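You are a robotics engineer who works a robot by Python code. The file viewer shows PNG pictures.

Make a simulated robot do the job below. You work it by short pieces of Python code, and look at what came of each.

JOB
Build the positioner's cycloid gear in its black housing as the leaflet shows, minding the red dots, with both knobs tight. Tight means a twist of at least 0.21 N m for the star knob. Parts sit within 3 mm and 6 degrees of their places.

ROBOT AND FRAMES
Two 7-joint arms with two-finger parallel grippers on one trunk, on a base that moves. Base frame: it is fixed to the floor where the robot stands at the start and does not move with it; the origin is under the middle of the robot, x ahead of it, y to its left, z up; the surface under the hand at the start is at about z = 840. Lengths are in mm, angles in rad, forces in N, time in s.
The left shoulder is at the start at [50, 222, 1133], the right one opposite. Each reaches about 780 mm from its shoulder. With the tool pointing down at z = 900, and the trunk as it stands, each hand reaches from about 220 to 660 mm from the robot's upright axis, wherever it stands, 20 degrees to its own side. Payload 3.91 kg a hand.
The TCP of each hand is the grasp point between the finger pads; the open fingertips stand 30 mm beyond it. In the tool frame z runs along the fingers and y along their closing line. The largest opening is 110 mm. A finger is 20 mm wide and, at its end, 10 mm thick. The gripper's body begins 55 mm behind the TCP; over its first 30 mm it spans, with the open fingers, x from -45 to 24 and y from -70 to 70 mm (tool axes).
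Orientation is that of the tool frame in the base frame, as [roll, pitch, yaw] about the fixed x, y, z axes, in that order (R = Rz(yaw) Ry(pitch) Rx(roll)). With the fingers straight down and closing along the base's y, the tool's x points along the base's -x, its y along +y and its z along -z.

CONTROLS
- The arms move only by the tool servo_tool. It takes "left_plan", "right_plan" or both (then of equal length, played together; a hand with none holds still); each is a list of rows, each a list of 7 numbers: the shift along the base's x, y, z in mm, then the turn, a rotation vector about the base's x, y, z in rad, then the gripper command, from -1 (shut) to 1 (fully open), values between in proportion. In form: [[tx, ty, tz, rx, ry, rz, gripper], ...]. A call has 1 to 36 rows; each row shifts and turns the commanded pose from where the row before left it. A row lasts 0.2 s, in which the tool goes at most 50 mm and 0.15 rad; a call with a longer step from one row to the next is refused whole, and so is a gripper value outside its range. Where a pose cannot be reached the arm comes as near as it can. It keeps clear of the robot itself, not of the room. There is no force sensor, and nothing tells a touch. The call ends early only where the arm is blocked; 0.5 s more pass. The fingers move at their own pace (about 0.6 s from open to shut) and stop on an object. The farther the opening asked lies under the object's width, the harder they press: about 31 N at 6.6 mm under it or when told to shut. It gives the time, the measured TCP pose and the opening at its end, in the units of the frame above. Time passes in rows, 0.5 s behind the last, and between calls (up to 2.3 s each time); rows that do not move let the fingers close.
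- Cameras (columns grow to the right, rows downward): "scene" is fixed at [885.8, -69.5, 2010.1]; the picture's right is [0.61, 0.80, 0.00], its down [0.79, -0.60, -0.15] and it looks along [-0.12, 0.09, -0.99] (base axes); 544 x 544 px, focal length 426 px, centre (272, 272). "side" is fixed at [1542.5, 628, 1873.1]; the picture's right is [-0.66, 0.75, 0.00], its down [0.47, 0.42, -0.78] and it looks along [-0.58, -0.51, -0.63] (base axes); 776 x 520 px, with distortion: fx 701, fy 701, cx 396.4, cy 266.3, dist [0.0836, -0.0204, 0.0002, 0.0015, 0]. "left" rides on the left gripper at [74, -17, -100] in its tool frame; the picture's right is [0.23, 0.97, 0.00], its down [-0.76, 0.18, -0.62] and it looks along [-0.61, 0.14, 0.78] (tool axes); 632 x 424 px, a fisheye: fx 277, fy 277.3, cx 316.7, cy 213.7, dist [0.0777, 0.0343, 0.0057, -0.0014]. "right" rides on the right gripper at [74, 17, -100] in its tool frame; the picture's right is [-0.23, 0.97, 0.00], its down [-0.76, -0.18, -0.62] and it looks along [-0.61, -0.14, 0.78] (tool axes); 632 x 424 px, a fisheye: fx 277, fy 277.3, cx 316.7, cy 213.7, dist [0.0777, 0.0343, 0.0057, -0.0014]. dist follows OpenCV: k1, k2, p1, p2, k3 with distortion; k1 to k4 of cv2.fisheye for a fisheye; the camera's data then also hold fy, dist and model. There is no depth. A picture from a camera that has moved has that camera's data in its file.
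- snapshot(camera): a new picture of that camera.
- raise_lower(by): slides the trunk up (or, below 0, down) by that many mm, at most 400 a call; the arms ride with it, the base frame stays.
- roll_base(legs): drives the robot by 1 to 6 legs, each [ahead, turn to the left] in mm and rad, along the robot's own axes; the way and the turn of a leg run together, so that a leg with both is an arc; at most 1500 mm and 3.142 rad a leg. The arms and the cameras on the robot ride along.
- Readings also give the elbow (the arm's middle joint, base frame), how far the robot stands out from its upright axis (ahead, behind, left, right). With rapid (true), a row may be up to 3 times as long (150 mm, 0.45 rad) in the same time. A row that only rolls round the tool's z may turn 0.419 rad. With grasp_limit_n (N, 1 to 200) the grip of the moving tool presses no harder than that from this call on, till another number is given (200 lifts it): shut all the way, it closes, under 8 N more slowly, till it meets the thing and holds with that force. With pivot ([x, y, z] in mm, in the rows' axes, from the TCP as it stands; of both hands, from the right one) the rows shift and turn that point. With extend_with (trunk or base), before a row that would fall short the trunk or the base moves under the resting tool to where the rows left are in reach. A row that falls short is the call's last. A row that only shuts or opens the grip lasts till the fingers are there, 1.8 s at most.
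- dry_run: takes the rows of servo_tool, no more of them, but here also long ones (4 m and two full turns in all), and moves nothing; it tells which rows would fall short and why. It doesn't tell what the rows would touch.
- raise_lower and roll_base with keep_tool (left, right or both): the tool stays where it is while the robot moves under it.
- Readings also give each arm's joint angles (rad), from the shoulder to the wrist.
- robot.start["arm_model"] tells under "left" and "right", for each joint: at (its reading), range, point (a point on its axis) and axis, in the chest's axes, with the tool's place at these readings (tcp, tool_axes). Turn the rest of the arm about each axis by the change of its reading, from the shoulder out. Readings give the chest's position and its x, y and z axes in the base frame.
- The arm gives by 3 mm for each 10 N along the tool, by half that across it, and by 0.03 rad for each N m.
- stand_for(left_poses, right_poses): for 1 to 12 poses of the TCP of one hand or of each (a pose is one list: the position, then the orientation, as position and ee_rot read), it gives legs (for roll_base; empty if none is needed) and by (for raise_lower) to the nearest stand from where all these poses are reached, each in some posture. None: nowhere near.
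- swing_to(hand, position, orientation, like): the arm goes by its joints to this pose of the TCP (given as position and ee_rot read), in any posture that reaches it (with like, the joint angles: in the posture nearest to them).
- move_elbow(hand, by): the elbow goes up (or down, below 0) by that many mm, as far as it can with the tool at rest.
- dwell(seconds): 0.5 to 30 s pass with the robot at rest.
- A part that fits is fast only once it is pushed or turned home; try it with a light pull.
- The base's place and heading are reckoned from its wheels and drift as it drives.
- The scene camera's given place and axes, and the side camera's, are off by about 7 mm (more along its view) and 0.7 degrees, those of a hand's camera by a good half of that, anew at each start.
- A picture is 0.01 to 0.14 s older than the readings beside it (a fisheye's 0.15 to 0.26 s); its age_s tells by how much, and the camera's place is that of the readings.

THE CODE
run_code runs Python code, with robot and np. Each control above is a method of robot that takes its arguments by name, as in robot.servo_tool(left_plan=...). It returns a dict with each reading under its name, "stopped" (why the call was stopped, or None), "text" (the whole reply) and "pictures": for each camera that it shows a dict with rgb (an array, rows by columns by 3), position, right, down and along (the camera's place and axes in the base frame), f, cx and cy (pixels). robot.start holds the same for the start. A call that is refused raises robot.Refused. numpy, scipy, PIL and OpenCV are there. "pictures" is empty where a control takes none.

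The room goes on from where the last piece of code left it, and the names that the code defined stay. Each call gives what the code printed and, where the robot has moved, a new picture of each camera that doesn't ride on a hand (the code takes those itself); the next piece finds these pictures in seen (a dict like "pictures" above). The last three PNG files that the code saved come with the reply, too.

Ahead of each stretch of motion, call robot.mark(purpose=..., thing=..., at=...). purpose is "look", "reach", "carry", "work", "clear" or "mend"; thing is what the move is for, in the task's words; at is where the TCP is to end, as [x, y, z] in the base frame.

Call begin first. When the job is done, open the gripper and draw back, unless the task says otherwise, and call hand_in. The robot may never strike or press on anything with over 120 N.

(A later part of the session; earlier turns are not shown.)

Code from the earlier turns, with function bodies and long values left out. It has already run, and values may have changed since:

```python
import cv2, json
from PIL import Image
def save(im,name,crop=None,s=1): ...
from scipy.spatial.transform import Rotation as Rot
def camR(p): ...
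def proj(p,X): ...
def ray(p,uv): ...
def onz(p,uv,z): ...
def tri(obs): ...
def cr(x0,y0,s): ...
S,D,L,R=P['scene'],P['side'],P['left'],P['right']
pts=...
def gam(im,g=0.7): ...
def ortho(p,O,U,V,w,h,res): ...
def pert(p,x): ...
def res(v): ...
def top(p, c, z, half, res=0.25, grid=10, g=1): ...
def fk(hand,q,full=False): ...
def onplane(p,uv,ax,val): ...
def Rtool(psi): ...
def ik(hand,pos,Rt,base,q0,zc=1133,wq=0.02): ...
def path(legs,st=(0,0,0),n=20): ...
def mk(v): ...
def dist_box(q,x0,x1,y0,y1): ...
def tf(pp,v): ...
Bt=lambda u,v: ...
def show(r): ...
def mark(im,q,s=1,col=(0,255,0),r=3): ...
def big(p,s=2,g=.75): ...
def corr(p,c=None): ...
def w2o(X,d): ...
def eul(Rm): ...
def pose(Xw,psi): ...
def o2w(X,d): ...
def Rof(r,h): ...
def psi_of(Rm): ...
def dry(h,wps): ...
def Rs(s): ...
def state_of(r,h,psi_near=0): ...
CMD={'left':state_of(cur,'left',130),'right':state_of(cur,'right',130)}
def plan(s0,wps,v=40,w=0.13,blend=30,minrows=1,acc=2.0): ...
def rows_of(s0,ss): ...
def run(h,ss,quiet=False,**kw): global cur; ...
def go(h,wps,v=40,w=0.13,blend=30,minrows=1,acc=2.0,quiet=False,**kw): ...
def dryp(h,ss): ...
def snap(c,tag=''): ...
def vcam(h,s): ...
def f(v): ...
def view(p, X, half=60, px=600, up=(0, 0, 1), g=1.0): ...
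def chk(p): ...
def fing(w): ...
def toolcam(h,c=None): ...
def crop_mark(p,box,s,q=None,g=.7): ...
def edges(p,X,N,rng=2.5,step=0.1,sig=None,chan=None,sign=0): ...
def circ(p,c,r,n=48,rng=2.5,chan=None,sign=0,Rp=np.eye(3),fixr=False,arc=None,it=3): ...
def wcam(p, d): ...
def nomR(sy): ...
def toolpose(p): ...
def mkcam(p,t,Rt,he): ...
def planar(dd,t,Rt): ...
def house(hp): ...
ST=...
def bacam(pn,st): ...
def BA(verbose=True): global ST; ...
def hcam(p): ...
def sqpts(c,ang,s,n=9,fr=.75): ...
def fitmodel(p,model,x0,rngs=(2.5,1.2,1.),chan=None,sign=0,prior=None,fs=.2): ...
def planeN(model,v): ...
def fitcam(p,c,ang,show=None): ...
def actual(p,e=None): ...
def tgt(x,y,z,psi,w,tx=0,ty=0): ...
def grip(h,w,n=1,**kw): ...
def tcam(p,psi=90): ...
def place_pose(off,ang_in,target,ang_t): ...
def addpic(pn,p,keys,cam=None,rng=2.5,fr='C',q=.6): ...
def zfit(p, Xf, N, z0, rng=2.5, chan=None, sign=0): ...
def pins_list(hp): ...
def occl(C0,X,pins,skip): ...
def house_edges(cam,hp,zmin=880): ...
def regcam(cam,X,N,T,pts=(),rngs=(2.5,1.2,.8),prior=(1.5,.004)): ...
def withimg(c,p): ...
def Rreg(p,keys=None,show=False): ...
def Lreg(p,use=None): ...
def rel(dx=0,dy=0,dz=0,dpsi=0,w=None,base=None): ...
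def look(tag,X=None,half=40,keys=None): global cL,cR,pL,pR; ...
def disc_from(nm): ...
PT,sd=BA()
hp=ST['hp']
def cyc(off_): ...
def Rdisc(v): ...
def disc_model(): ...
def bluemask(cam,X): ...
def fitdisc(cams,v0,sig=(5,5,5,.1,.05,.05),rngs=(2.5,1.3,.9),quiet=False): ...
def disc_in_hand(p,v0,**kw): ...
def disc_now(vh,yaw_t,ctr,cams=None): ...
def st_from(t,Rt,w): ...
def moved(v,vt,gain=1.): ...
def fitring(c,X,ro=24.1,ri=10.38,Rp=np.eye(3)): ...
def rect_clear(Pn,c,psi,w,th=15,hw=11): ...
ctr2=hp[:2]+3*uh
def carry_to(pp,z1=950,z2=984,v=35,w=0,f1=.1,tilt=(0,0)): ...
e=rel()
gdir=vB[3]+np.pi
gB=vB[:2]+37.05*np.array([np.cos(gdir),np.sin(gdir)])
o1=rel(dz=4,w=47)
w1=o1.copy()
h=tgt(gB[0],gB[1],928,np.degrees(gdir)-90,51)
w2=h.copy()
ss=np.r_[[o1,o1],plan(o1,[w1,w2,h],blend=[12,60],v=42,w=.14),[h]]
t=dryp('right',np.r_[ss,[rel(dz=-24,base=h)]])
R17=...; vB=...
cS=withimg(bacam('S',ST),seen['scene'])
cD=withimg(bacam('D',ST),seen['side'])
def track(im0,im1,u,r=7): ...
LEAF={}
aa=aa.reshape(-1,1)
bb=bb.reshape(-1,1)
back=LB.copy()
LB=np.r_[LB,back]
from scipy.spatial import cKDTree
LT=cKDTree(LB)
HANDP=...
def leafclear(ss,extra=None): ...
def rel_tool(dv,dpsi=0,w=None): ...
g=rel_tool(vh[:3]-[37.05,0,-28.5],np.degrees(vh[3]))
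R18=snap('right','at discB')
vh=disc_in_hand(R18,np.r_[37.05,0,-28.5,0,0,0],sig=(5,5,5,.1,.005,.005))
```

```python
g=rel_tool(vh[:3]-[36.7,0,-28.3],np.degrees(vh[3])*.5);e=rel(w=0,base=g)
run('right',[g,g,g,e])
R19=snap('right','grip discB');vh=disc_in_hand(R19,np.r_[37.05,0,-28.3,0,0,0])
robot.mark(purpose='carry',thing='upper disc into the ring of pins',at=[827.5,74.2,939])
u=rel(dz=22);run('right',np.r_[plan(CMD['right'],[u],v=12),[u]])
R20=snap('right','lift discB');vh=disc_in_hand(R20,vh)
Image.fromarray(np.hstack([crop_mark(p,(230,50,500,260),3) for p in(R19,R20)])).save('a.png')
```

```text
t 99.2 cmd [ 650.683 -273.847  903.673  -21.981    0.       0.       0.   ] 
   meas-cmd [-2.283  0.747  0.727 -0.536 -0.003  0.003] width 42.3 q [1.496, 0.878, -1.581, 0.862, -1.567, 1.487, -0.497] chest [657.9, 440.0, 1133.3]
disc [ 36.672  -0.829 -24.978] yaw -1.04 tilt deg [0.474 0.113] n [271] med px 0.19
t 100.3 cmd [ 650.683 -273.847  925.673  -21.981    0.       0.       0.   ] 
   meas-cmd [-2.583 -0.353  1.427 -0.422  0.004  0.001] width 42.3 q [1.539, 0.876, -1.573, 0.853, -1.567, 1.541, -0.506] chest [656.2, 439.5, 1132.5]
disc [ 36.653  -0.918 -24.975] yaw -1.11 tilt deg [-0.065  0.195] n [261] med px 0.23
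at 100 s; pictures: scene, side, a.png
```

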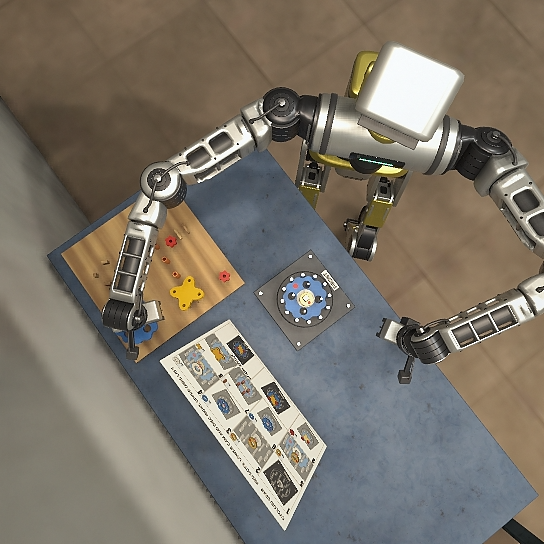

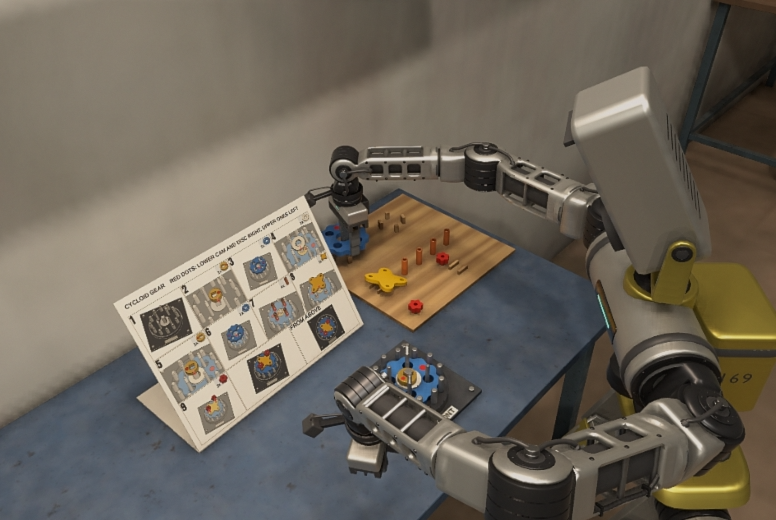

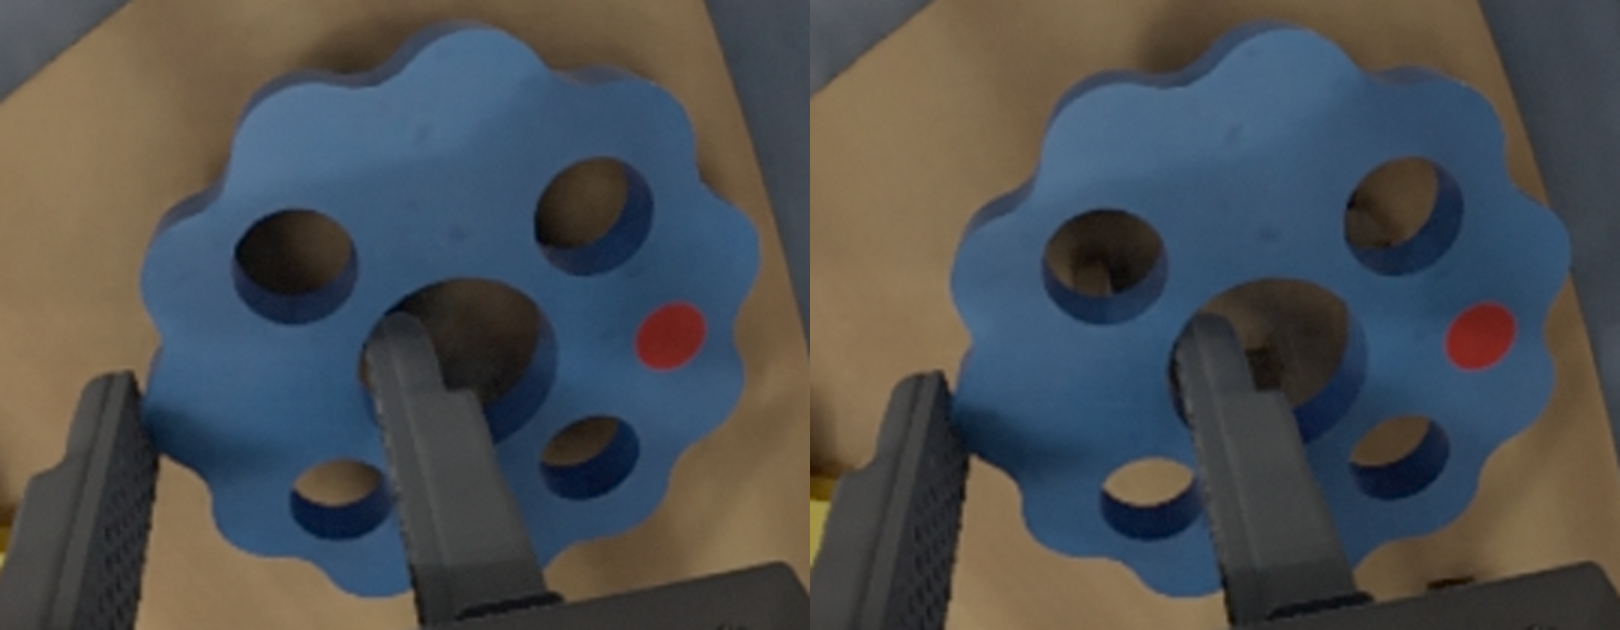

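```python
OFF=np.array([-1.5,-1.2,.8,0,-.001,0])
pp=place_pose(vh[:3],vh[3],[ctr2[0],ctr2[1],939+4+12],hp[2]);print(pp)
h=tgt(*pp,0);a=CMD['right']
w1=np.r_[632,-215,950,-20,0,0,0];w2=np.r_[660,-70,968,10,0,0,0];w3=np.r_[770,45,985,65,0,0,0]
ss=np.r_[plan(a,[w1,w2,w3,h],blend=[40,70,60],v=32,w=.13,acc=3),[h]]
dpts=np.array([[59*np.cos(x),37+59*np.sin(x),30] for x in np.arange(12)*np.pi/6])
t=dryp('right',ss);print(len(ss),t,leafclear(ss[3:],dpts),leafclear(ss,dpts))
if 'every row' in t and leafclear(ss,dpts)>20:
    run('right',ss)
    look('discB hover',[hp[0],hp[1],925],75)
    v=disc_now(vh,hp[2],ctr2)
```

```text
[827.979  74.268 979.975  89.259]
22 every row is in reach 28.641900479755467 20.666942023247614
t 105.1 cmd [829.479  75.468 979.175  89.259   0.001   0.      0.   ] 
   meas-cmd [-2.579 -0.468  2.525 -0.222 -0.    -0.003] width 42.3 q [1.614, 0.621, -1.501, 1.96, -1.503, 1.642, -1.084] chest [656.0, 439.4, 1134.8]
Rreg [ 1.117  0.111 -1.745] [-0.039 -0.005 -0.035] ['r2', 'r3', 'r4', 'r5', 'p0', 'bolt1', 'bolt4'] med px 0.07
Lreg [ 0.623 -0.575 -0.961] [ 0.103 -0.061  0.051] [0, 1, 2, 4, 6, 7, 8, 10, 11, 12, 13] shift [0.492 1.544] med px 0.07
tool [827.238  75.673 979.937  88.928  -0.     -0.003] off [-2.24   0.205  0.762 -0.331 -0.001 -0.003]
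disc [863.962  73.969 954.698] yaw -2.23 tilt deg [0.108 0.183] n [283] med px 0.15
disc [861.898  73.656 953.783] yaw -2.40 tilt deg [0.218 0.358] n [278] med px 0.04
disc [864.007  73.908 954.489] yaw -2.22 tilt deg [0.072 0.142] n [283, 274] med px 0.09
err xy [-0.609  1.033] yaw -0.3695456879609084 bottom 942.4887456733933 rel TCP [ 36.769  -1.765 -25.449]
at 105 s; pictures: scene, side, b.png
```

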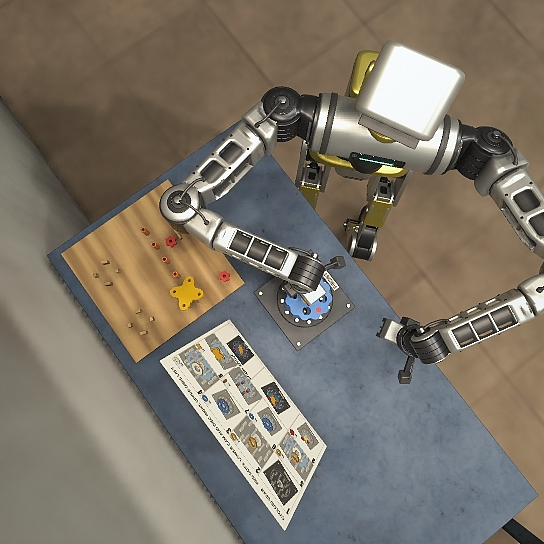

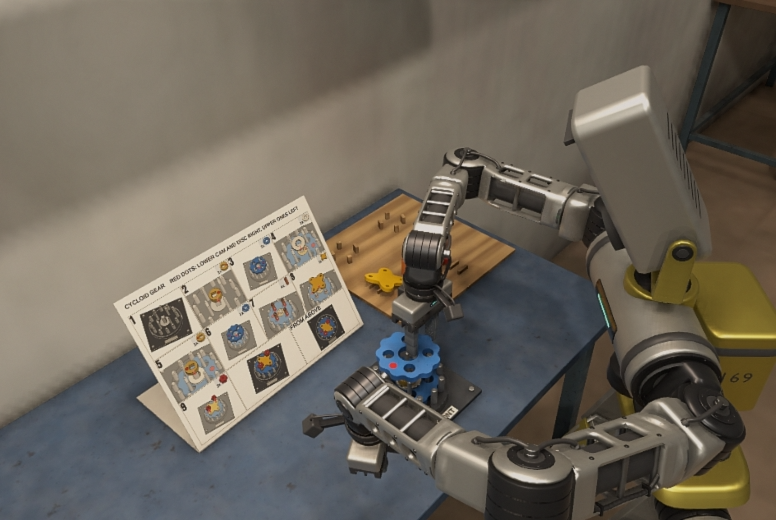

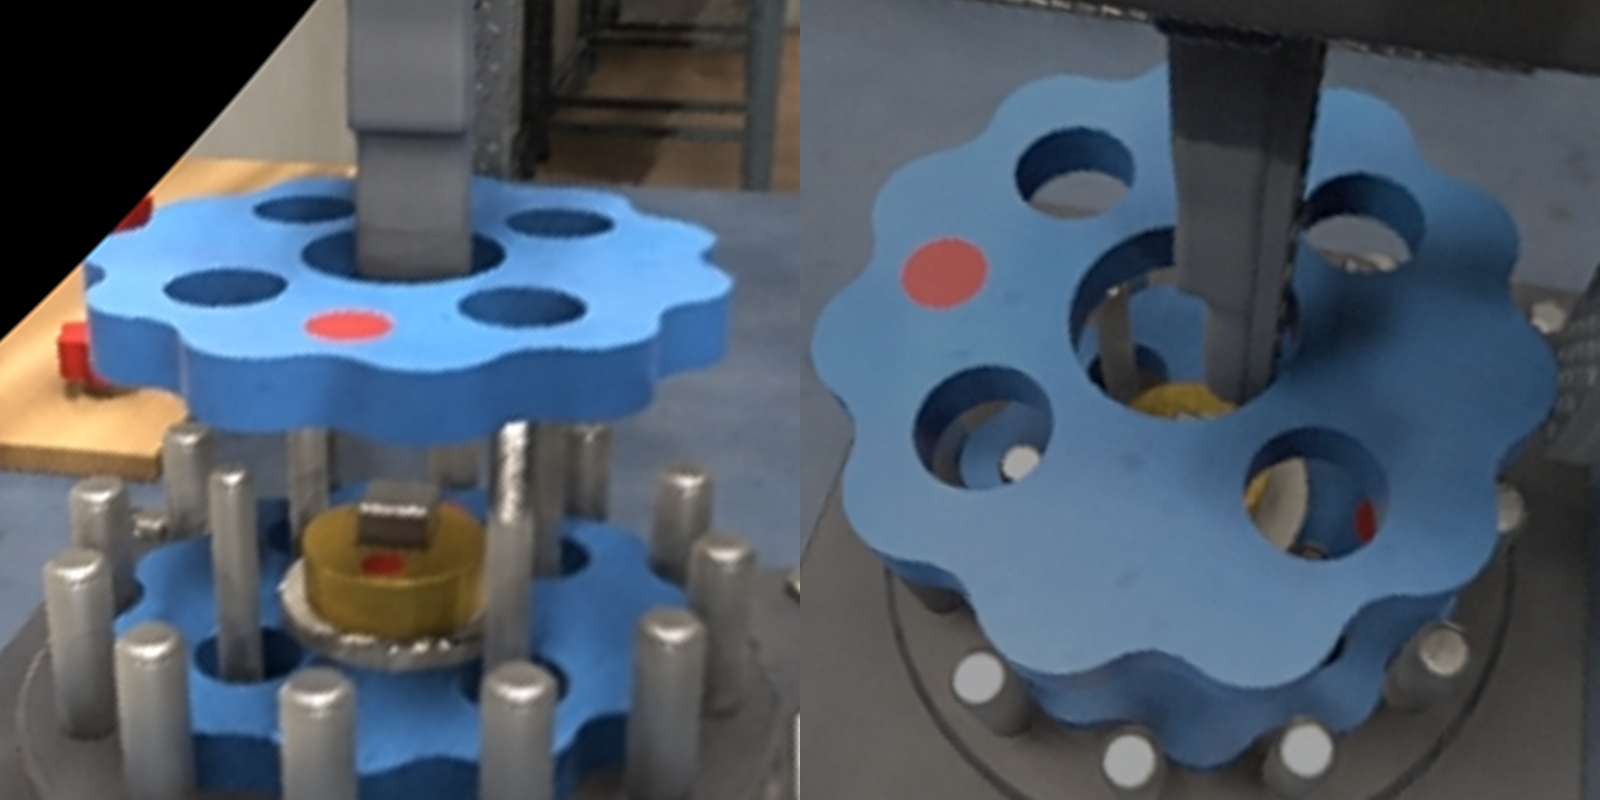

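```python
vt=np.r_[ctr2,904.3+12,hp[2],0,0.02];e=moved(v,vt);print(e-CMD['right'])
w1=e.copy();w1[2]=CMD['right'][2]-2
run('right',np.r_[[w1],plan(w1,[e],v=12,acc=1.5),[e]])
look('discB low',[hp[0],hp[1],905],75);v=disc_now(vh,hp[2],ctr2)
```

```text
[  1.05   -1.239 -37.55    0.37   -0.001   0.018   0.   ]
t 106.8 cmd [830.529  74.229 941.625  89.629  -0.      0.018   0.   ] 
   meas-cmd [-3.129 -1.029 -0.525 -0.191 -0.001 -0.001] width 42.3 q [1.555, 0.611, -1.566, 1.944, -1.576, 1.59, -1.101] chest [657.1, 438.6, 1135.3]
Rreg [ 1.046 -0.045 -0.457] [-0.014  0.042 -0.049] ['r1', 'r2', 'r3', 'r4', 'r5', 'p0', 'p1', 'p3', 'bolt1', 'bolt3', 'bolt4'] med px 0.12
Lreg [ 1.098 -0.208 -1.547] [0.035 0.065 0.077] [0, 1, 2, 4, 5, 6, 8, 10, 11, 12, 13, 14] shift [0.586 1.43 ] med px 0.09
tool [828.008  73.317 941.418  89.388  -0.001   0.018] off [-2.521 -0.912 -0.207 -0.241 -0.001  0.001]
disc [864.191  71.924 915.441] yaw -1.76 tilt deg [0.146 1.315] n [276] med px 0.16
disc [862.293  71.818 914.936] yaw -1.81 tilt deg [0.179 1.406] n [255] med px 0.04
disc [864.107  72.056 915.707] yaw -1.76 tilt deg [0.308 1.185] n [274, 254] med px 0.10
err xy [-0.509 -0.82 ] yaw 0.08948723865159897 bottom 903.7073109058272 rel TCP [ 36.099  -1.262 -25.711]
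at 107 s; pictures: scene, side, b.png
```

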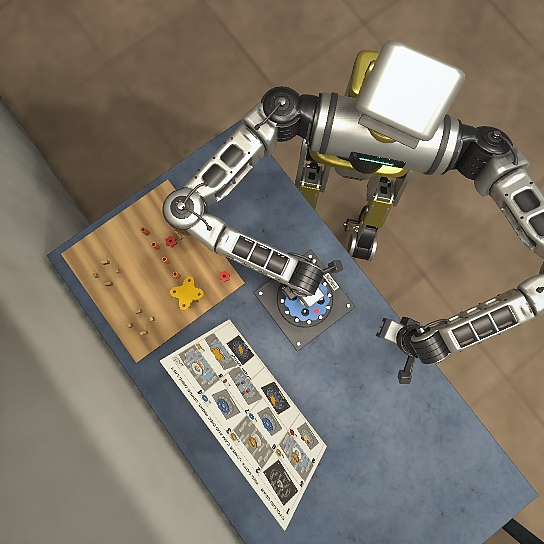

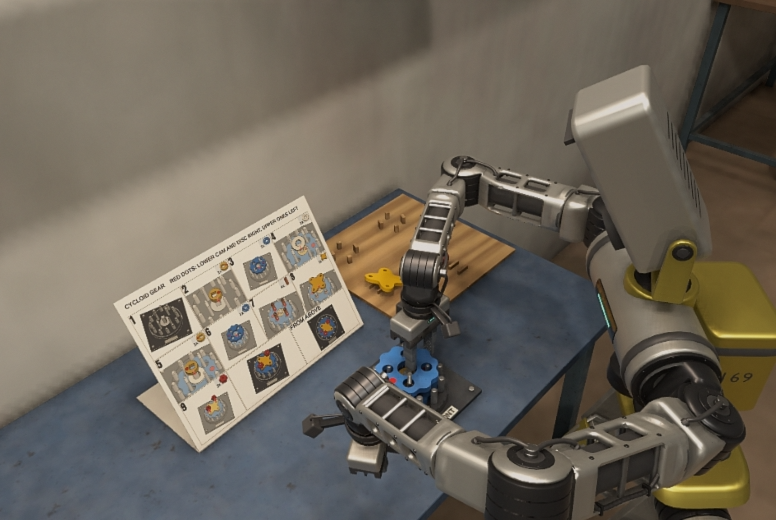

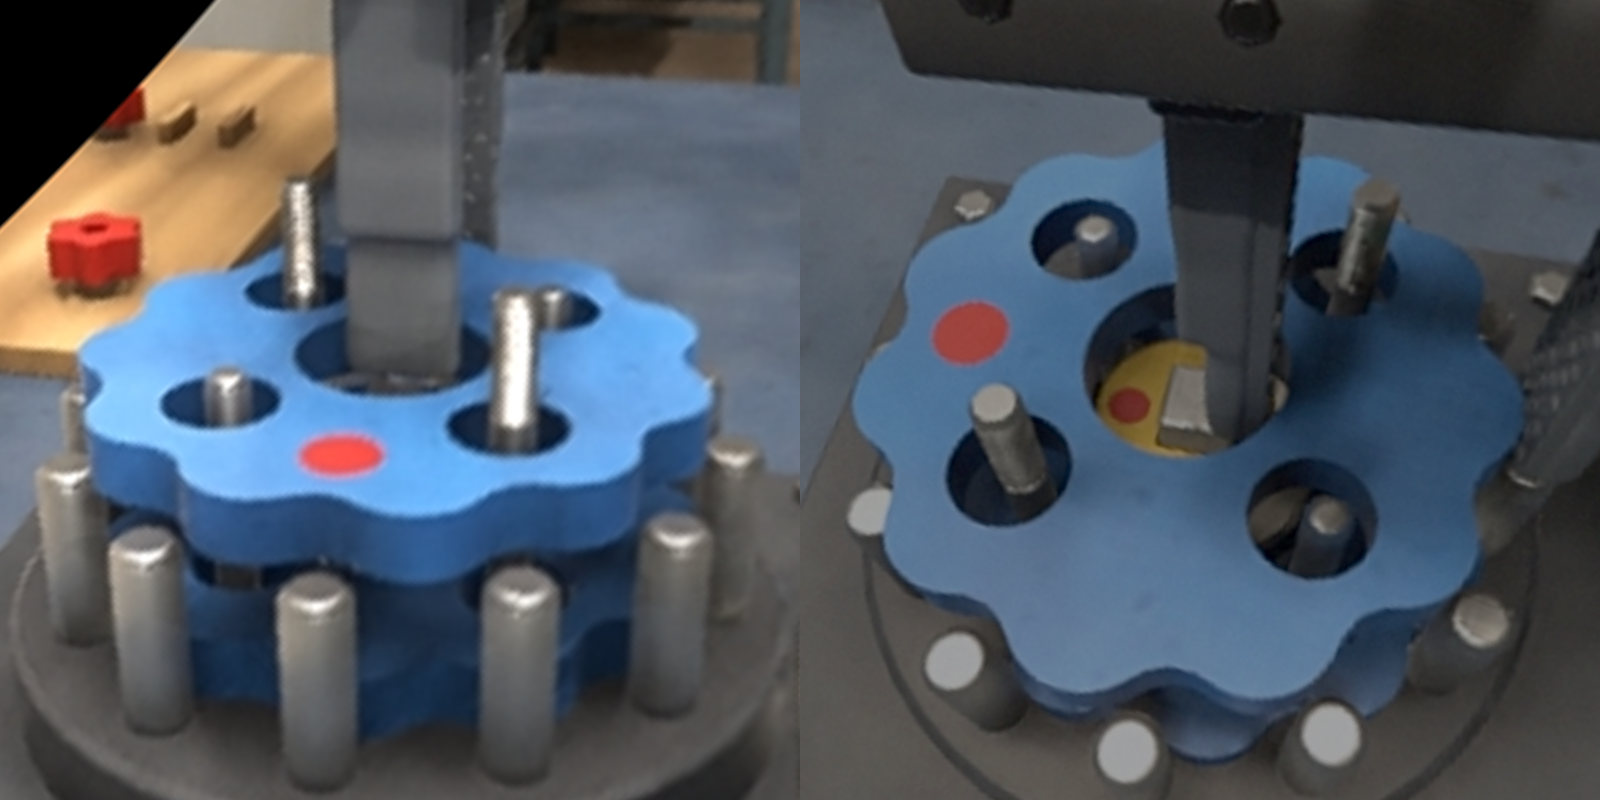

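```python
e=rel(.75,.85,-.7)
run('right',[e,rel(dz=-1.6,base=e),rel(dz=-1.6,base=e)])
look('discB on ring',[hp[0],hp[1],905],75);v=disc_now(vh,hp[2],ctr2)
```

```text
t 107.4 cmd [831.279  75.079 939.325  89.629  -0.      0.018   0.   ] 
   meas-cmd [-3.179 -0.679  1.175 -0.191 -0.001 -0.001] width 42.3 q [1.553, 0.607, -1.566, 1.944, -1.58, 1.587, -1.1] chest [657.0, 438.5, 1135.2]
Rreg [ 1.546  0.402 -0.368] [-0.01  -0.034 -0.009] ['r2', 'r3', 'r4', 'r5', 'p0', 'p1', 'p3', 'bolt1', 'bolt3', 'bolt4'] med px 0.12
Lreg [ 1.072 -0.089 -1.631] [0.025 0.083 0.085] [0, 1, 2, 4, 5, 6, 10, 11, 12, 13, 14] shift [0.559 1.374] med px 0.07
tool [829.195  74.606 940.964  89.46   -0.001   0.017] off [-2.084 -0.473  1.64  -0.169 -0.    -0.001]
disc [865.43   73.234 914.986] yaw -1.69 tilt deg [0.143 1.192] n [273] med px 0.14
disc [863.408  73.106 914.46 ] yaw -1.76 tilt deg [0.143 1.376] n [249] med px 0.04
disc [865.348  73.373 915.275] yaw -1.71 tilt deg [0.288 1.117] n [272, 249] med px 0.10
err xy [0.732 0.497] yaw 0.14542198405171217 bottom 903.2748211196373 rel TCP [ 36.153  -1.233 -25.69 ]
at 107 s; pictures: scene, side, b.png
```

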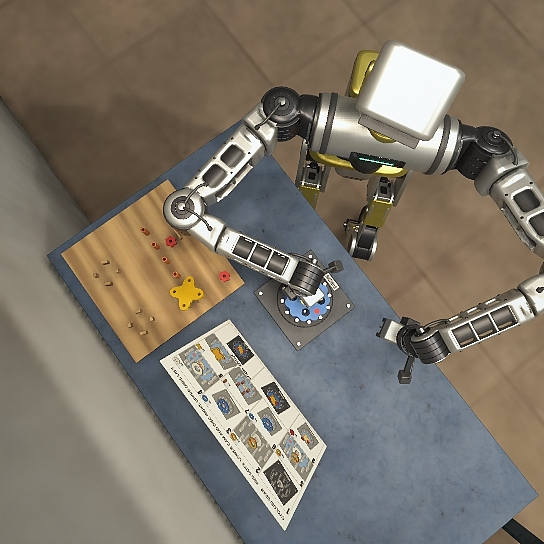

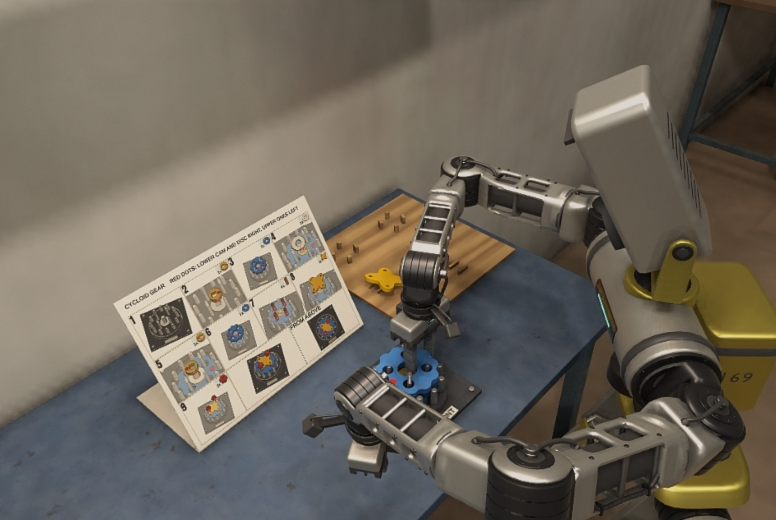

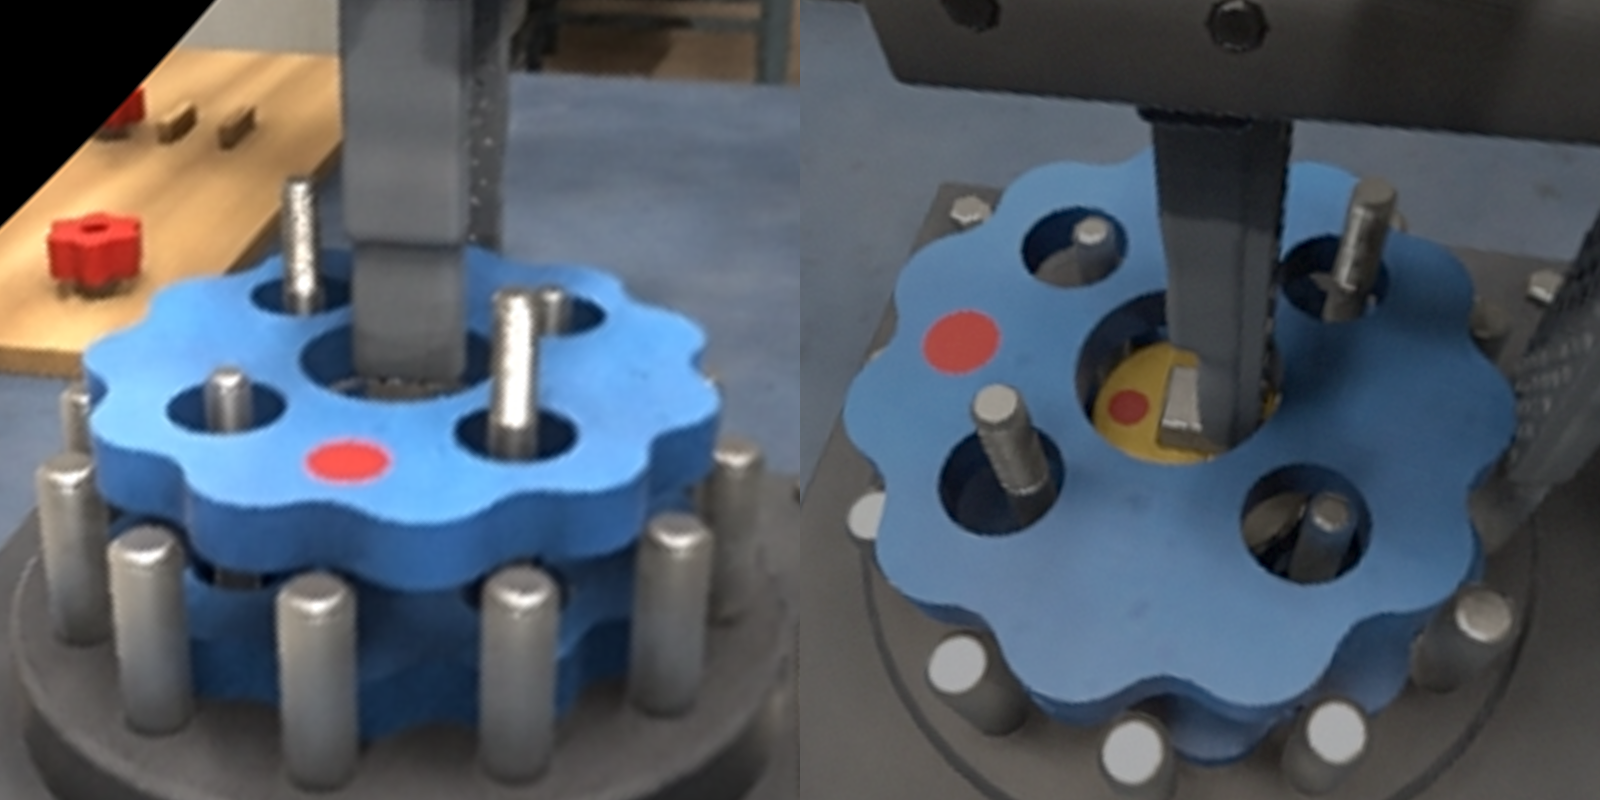

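```python
e=rel(-.3,-.3,-2.)
run('right',[e,e])
look('discB on ring',[hp[0],hp[1],905],75);v=disc_now(vh,hp[2],ctr2)
```

```text
t 107.9 cmd [830.979  74.779 937.325  89.629  -0.      0.018   0.   ] 
   meas-cmd [-1.979 -0.679  2.175 -0.133 -0.001 -0.003] width 42.3 q [1.55, 0.611, -1.567, 1.946, -1.585, 1.583, -1.1] chest [656.8, 438.8, 1135.3]
Rreg [ 0.552 -0.559 -0.249] [ 0.017  0.054 -0.027] ['r1', 'r2', 'r3', 'r4', 'r5', 'p0', 'p1', 'p3', 'bolt1', 'bolt3'] med px 0.13
Lreg [ 1.115 -0.086 -1.644] [0.014 0.097 0.077] [0, 1, 2, 4, 5, 6, 10, 11, 12, 13, 14] shift [0.536 1.34 ] med px 0.08
tool [828.691  74.025 939.703  89.423  -0.001   0.015] off [-2.287 -0.754  2.379 -0.206 -0.    -0.003]
disc [864.983  72.619 913.796] yaw -1.71 tilt deg [0.133 1.052] n [276] med px 0.14
disc [863.179  72.554 913.362] yaw -1.70 tilt deg [0.103 1.347] n [257] med px 0.05
disc [864.921  72.766 914.097] yaw -1.74 tilt deg [0.264 1.08 ] n [274, 256] med px 0.11
err xy [ 0.305 -0.11 ] yaw 0.11699764392451714 bottom 902.0969474896779 rel TCP [ 36.23   -1.259 -25.606]
at 108 s; pictures: scene, side, b.png
```

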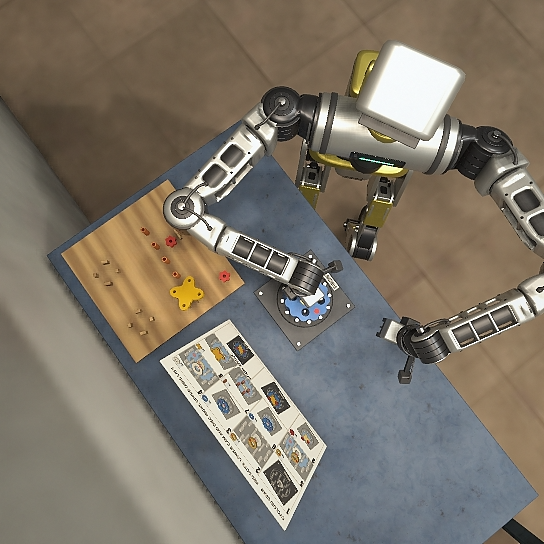

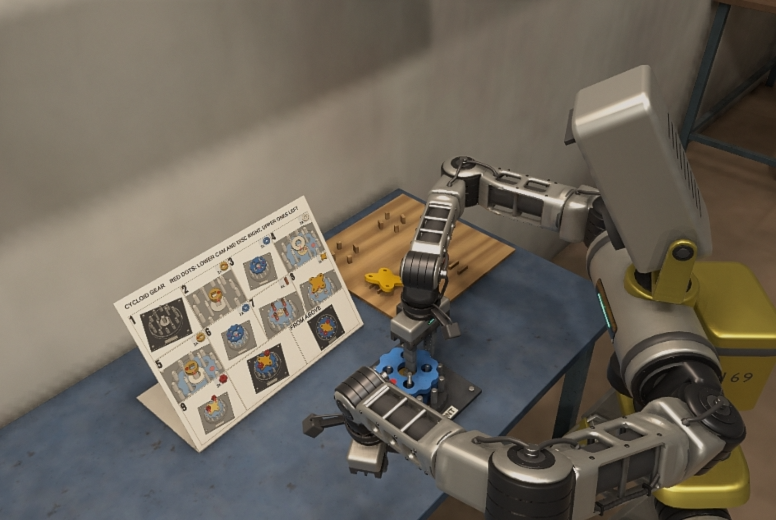

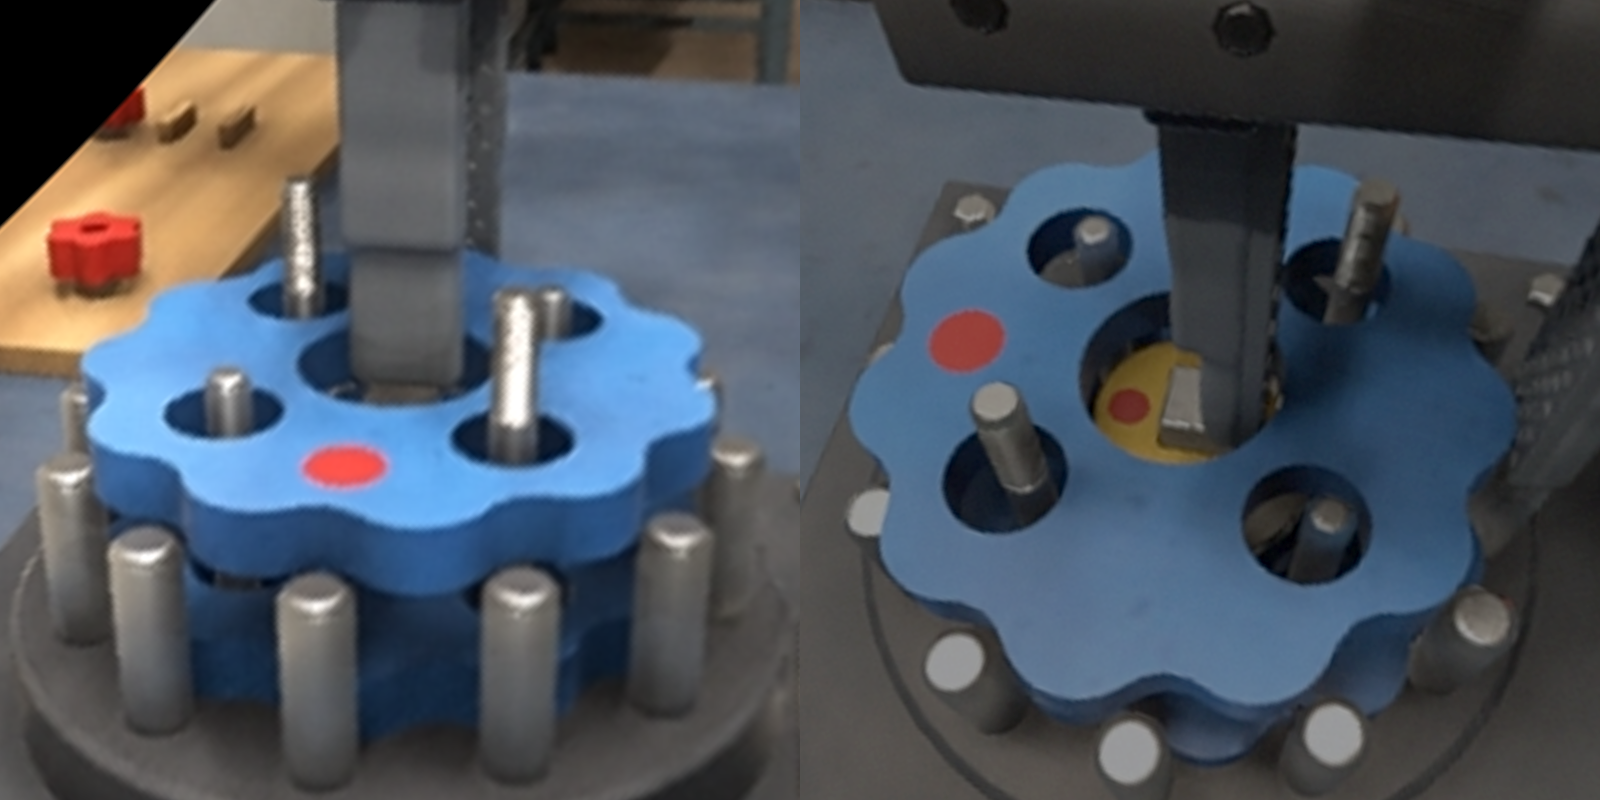

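```python
o1=rel(w=47)
run('right',[o1,o1])
look('discB dropped',[hp[0],hp[1],895],75)
v1=fitdisc([cR],np.r_[ctr2,897,hp[2],0,0]);v=fitdisc([cR,cL],v1);print(v[:2]-ctr2,np.degrees(v[3]-hp[2]))
```

```text
t 108.7 cmd [830.979  74.779 937.325  89.629  -0.      0.018  47.   ] 
   meas-cmd [-1.979 -0.679  2.175 -0.077 -0.003 -0.006] width 47.1 q [1.55, 0.613, -1.567, 1.948, -1.587, 1.58, -1.101] chest [656.7, 439.1, 1135.3]
Rreg [ 0.53  -0.384 -0.522] [ 0.038 -0.01  -0.036] ['r0', 'r1', 'r2', 'r3', 'r4', 'r5', 'r7', 'r10', 'r11', 'p0', 'p1', 'p3', 'bolt1', 'bolt3', 'bolt4'] med px 0.14
Lreg [ 0.965  0.787 -1.549] [-0.081  0.092  0.143] [0, 1, 2, 8, 10, 11, 12, 13, 14] shift [0.873 1.047] med px 0.04
tool [828.539  73.999 938.986  89.453  -0.002   0.011] off [-2.439 -0.78   1.661 -0.176 -0.001 -0.006]
disc [863.952  72.665 897.144] yaw -1.85 tilt deg [-0.112  0.061] n [281] med px 0.15
disc [863.857  72.821 897.451] yaw -1.80 tilt deg [ 0.096 -0.124] n [281, 242] med px 0.13
[-0.759 -0.055] 0.05435456598825237
at 109 s; pictures: scene, side, b.png
```

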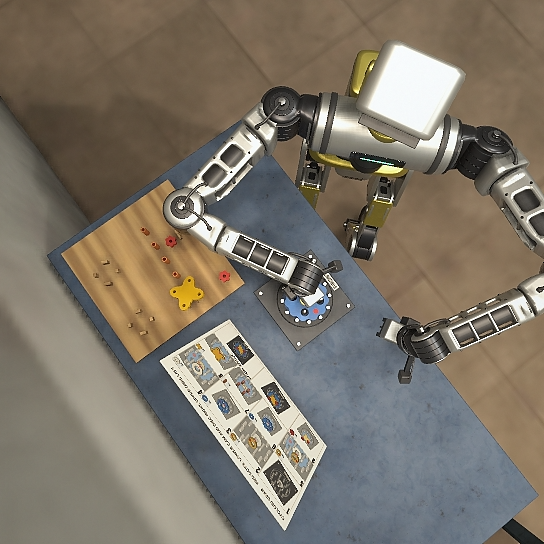

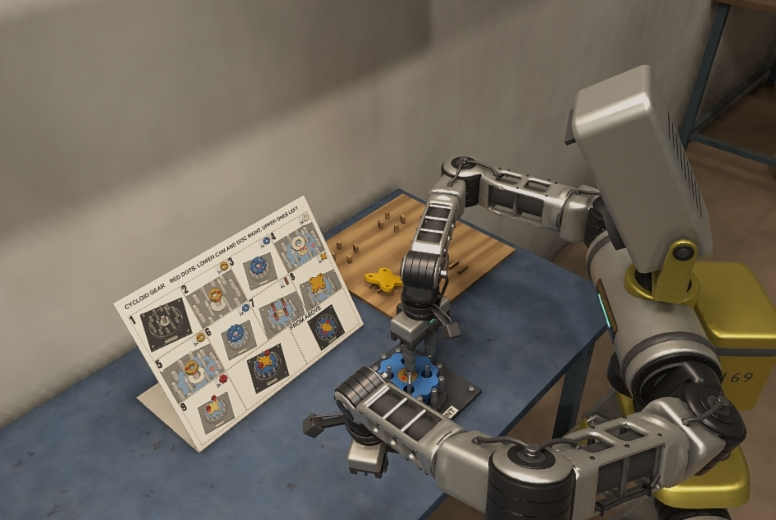

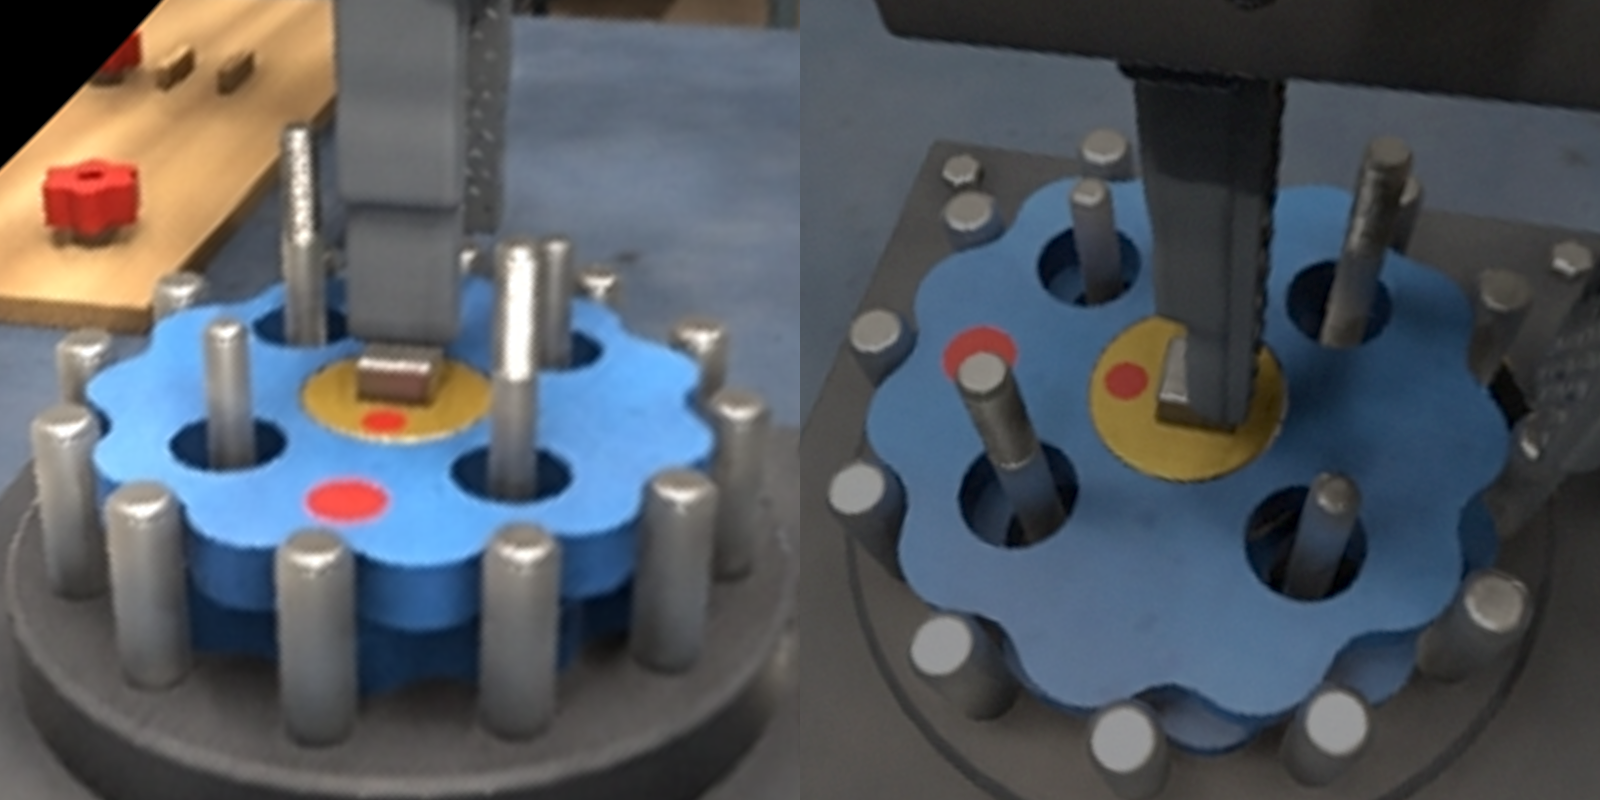

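```python
def reach_from_house(h,open_w,z2=984,zend=40,v=42,extra=None):
    a=CMD['right'];o1=a.copy();o1[6]=open_w
    w1=o1.copy();w1[2]=z2;w1[4:6]=0
    wm=w1+(h-w1)*.35;wm[2]=z2;wm[3]=w1[3]+(h[3]-w1[3])*.3
    w2=h.copy();w2[2]=h[2]+zend
    ss=plan(o1,[w1,wm,w2,h],blend=[12,60,22],v=v,w=.14)
    k=np.where(np.linalg.norm(ss[:,:2]-h[:2],axis=1)<35)[0][0]
    return np.r_[ss[:k],plan(ss[k-1],[w2,h],blend=22,v=20,acc=1.0),[h]]
def fitsleeve_top(c,X):
    a=circ(c,X,4.4,chan=(1,1,0),sign=1,rng=3.5,n=36);b=circ(c,a[0],6.7,rng=1.5,n=36);print('bore',a,'outer',b);return a[0]
OFF=np.array([-2,-.3,1.0,-.1,0,0])
S4=PT['sl4'];h=tgt(S4[0],S4[1],889+33.3-8.5,25,32)
ss=reach_from_house(h,47);t=dryp('right',ss);print(len(ss),t,leafclear(ss),ss[:,:4])
if 'every row' in t and leafclear(ss)>20:
    robot.mark(purpose='reach',thing='first sleeve',at=[S4[0],S4[1],913.8])
    run('right',ss)
    R21=snap('right','at sl4');c=hcam(R21);print(actual(R21))
    im=big(R21);mark(im,proj(c,list(PT.values())),2);Image.fromarray(im).save('a.png')
    X=fitsleeve_top(tcam(R21),[0,0,889-actual(R21)[2]])
```

```text
16 every row is in reach 76.87914494272819 [[ 830.979   74.779  946.916   89.629]
 [ 830.73    74.533  975.669   89.57 ]
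 [ 806.372   50.462  984.      83.81 ]
 [ 779.083   23.495  983.827   77.306]
 [ 751.823   -3.443  982.132   70.358]
 [ 725.209  -29.744  978.679   63.044]
 [ 700.135  -54.523  973.948   55.717]
 [ 675.473  -78.894  968.886   48.389]
 [ 650.812 -103.265  963.825   41.062]
 [ 626.15  -127.636  958.764   33.734]
 [ 619.611 -134.098  957.422   31.792]
 [ 606.702 -146.855  953.731   27.956]
 [ 598.069 -155.386  940.535   25.391]
 [ 597.089 -156.354  922.09    25.1  ]
 [ 597.089 -156.354  912.8     25.1  ]
 [ 597.089 -156.354  912.8     25.1  ]]
t 112.2 cmd [ 597.089 -156.354  912.8     25.1      0.       0.      32.   ] 
   meas-cmd [-2.189 -0.146  2.2    0.11  -0.003 -0.005] width 32.7 q [1.459, 1.337, -1.534, 1.674, -1.604, 1.496, -0.974] chest [657.5, 439.4, 1132.7]
[ 594.492 -156.085  914.596   25.182   -0.004   -0.005]
bore (array([  0.61 ,   0.211, -25.596]), np.float64(4.223646841279479), np.float64(0.07600270188722195), np.float64(0.9166666666666666)) outer (array([  0.65 ,   0.912, -25.596]), np.float64(6.494545903813157), np.float64(0.124960979333493), np.float64(0.5833333333333334))
at 112 s; pictures: scene, side, a.png
```

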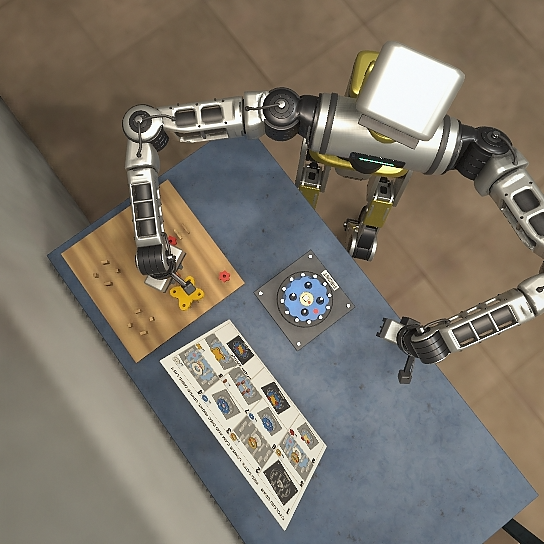

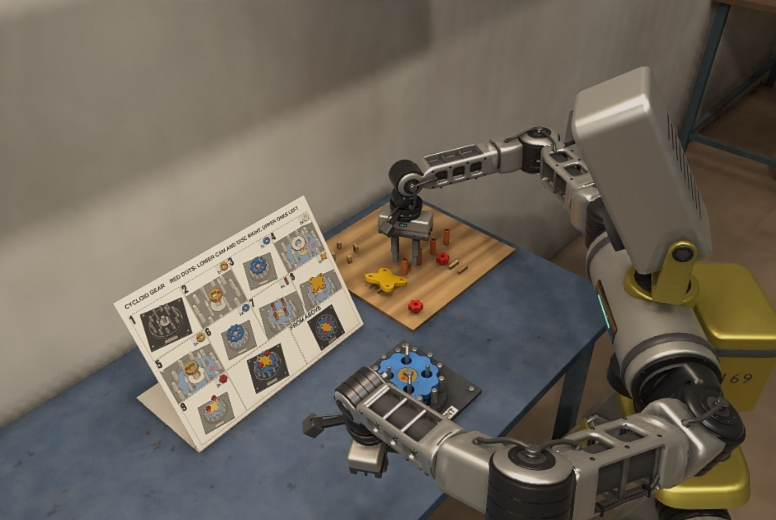

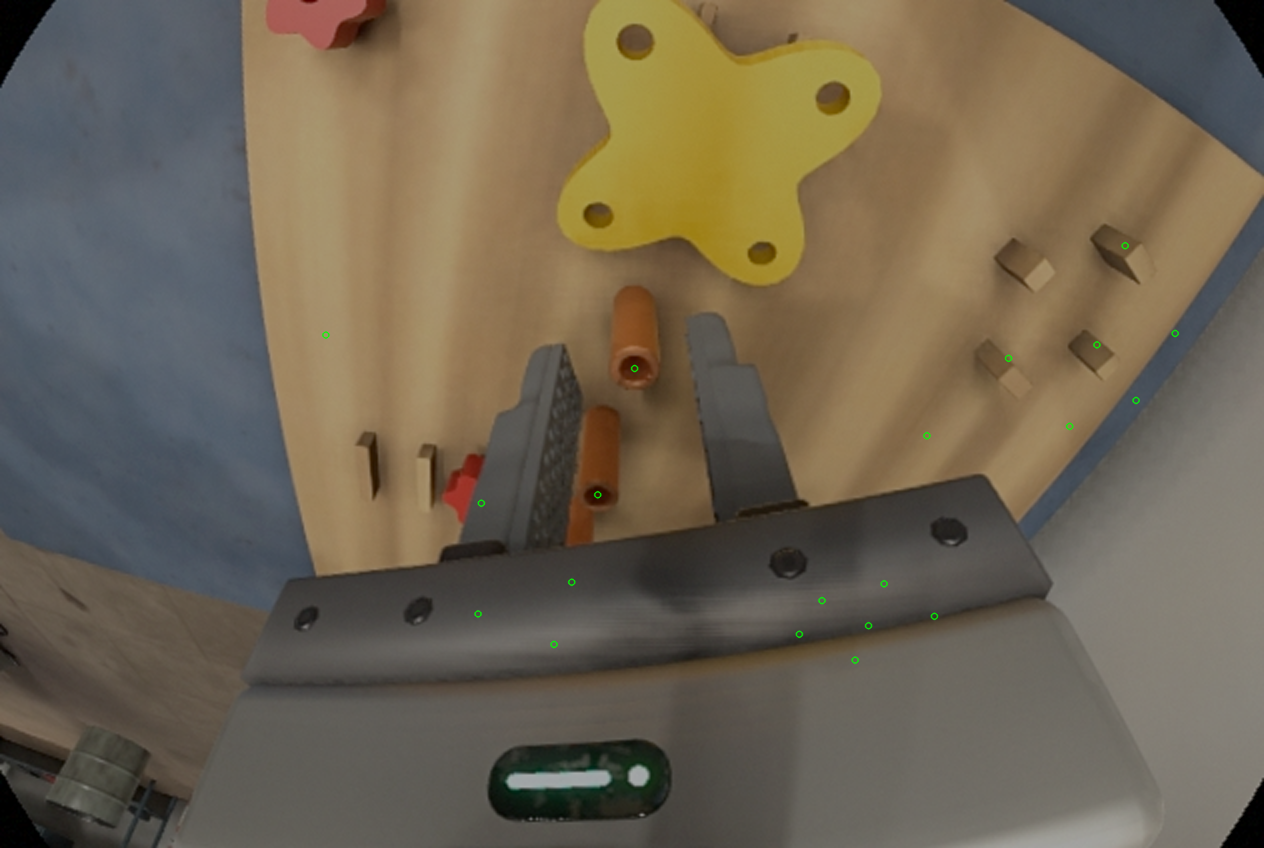

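```python
g=rel_tool(X-[-.5,0,-25]);e=rel(w=0,base=g)
run('right',[g,g,e])
R22=snap('right','grip sl4');zt=889-actual(R22)[2];Xh=fitsleeve_top(tcam(R22),[0,0,zt])
def carry_sleeve(k,Xh,gap=4):
    pp=place_pose(Xh,0,PT[k]+[0,0,42+gap],hp[2]);h=tgt(*pp,0);a=CMD['right']
    w0=a.copy();w0[2]=975;z2=max(1014,h[2]+4) if k in('p0','p3','p2') else h[2]+10
    wm=a+(h-a)*.55;wm[2]=z2;wm[:2]+=[-18,18]
    w2=h.copy();w2[2]=z2
    ss=plan(a,[w0,wm,w2,h],blend=[25,80,10],v=35,w=.135,acc=3)
    k_=np.where(np.linalg.norm(ss[:,:2]-h[:2],axis=1)<40)[0][0]
    return np.r_[ss[:k_],plan(ss[k_-1],[w2,h],blend=10,v=20,acc=1.2),[h]],pp
OFF=np.array([-1.9,-.5,.8,-.2,0,0])
ss,pp=carry_sleeve('p1',Xh);t=dryp('right',ss);print(len(ss),t,leafclear(ss),ss[:,:4])
if 'every row' in t and leafclear(ss)>20:
    robot.mark(purpose='carry',thing='first sleeve onto its pin',at=[pp[0],pp[1],934])
    run('right',ss)
    look('sl p1 hover',PT['p1']+[0,0,15],35)
```

```text
t 113.2 cmd [ 597.751 -157.269  912.204   25.1      0.       0.       0.   ] 
   meas-cmd [-3.051  0.369  1.396 -0.578 -0.003 -0.006] width 12.0 q [1.459, 1.333, -1.534, 1.67, -1.604, 1.496, -0.967] chest [657.6, 439.3, 1132.7]
bore (array([ -0.503,   0.124, -25.275]), np.float64(4.191073973510493), np.float64(0.13226394554324206), np.float64(0.6944444444444444)) outer (array([ -0.647,   0.872, -25.275]), np.float64(6.382380465430027), np.float64(0.2770187805821061), np.float64(0.5277777777777778))
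17 every row is in reach 77.6141250177331 [[ 597.751 -157.269  918.007   25.1  ]
 [ 597.751 -157.269  935.417   25.1  ]
 [ 599.357 -155.049  964.052   25.585]
 [ 616.582 -131.23   979.012   30.793]
 [ 636.828 -103.232  983.325   36.914]
 [ 657.075  -75.234  987.638   43.035]
 [ 677.623  -47.438  991.801   49.169]
 [ 699.739  -20.765  995.158   55.359]
 [ 723.563    4.501  997.571   61.587]
 [ 749.023   28.198  999.006   67.824]
 [ 775.91    50.304  999.51    74.04 ]
 [ 803.52    71.52   999.512   80.235]
 [ 809.683   76.254  999.512   81.617]
 [ 824.23    87.428  999.512   84.881]
 [ 838.239   98.19   996.844   88.024]
 [ 839.68    99.297  989.512   88.347]
 [ 839.68    99.297  989.512   88.347]]
t 116.8 cmd [839.68   99.297 989.512  88.347   0.      0.      0.   ] 
   meas-cmd [-2.88   0.603  1.888 -0.226 -0.002 -0.   ] width 12.0 q [1.658, 0.552, -1.499, 1.967, -1.459, 1.651, -0.99] chest [656.8, 439.6, 1130.4]
Rreg [-0.162  0.114  2.698] [-0.068  0.006 -0.312] ['r0', 'r1', 'r2', 'r3', 'r4', 'r5', 'r9', 'r10', 'r11', 'p0', 'p3', 'bolt1', 'bolt2', 'bolt3'] med px 0.04
Lreg [ 1.078  0.61  -1.461] [-0.047  0.084  0.112] [0, 1, 2, 8, 10, 11, 12, 13, 14] shift [0.901 1.047] med px 0.04
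tool [836.063  99.8   994.072  87.749  -0.002  -0.001] off [-3.617  0.504  4.56  -0.597 -0.002 -0.001]
at 117 s; pictures: scene, side, b.png
```

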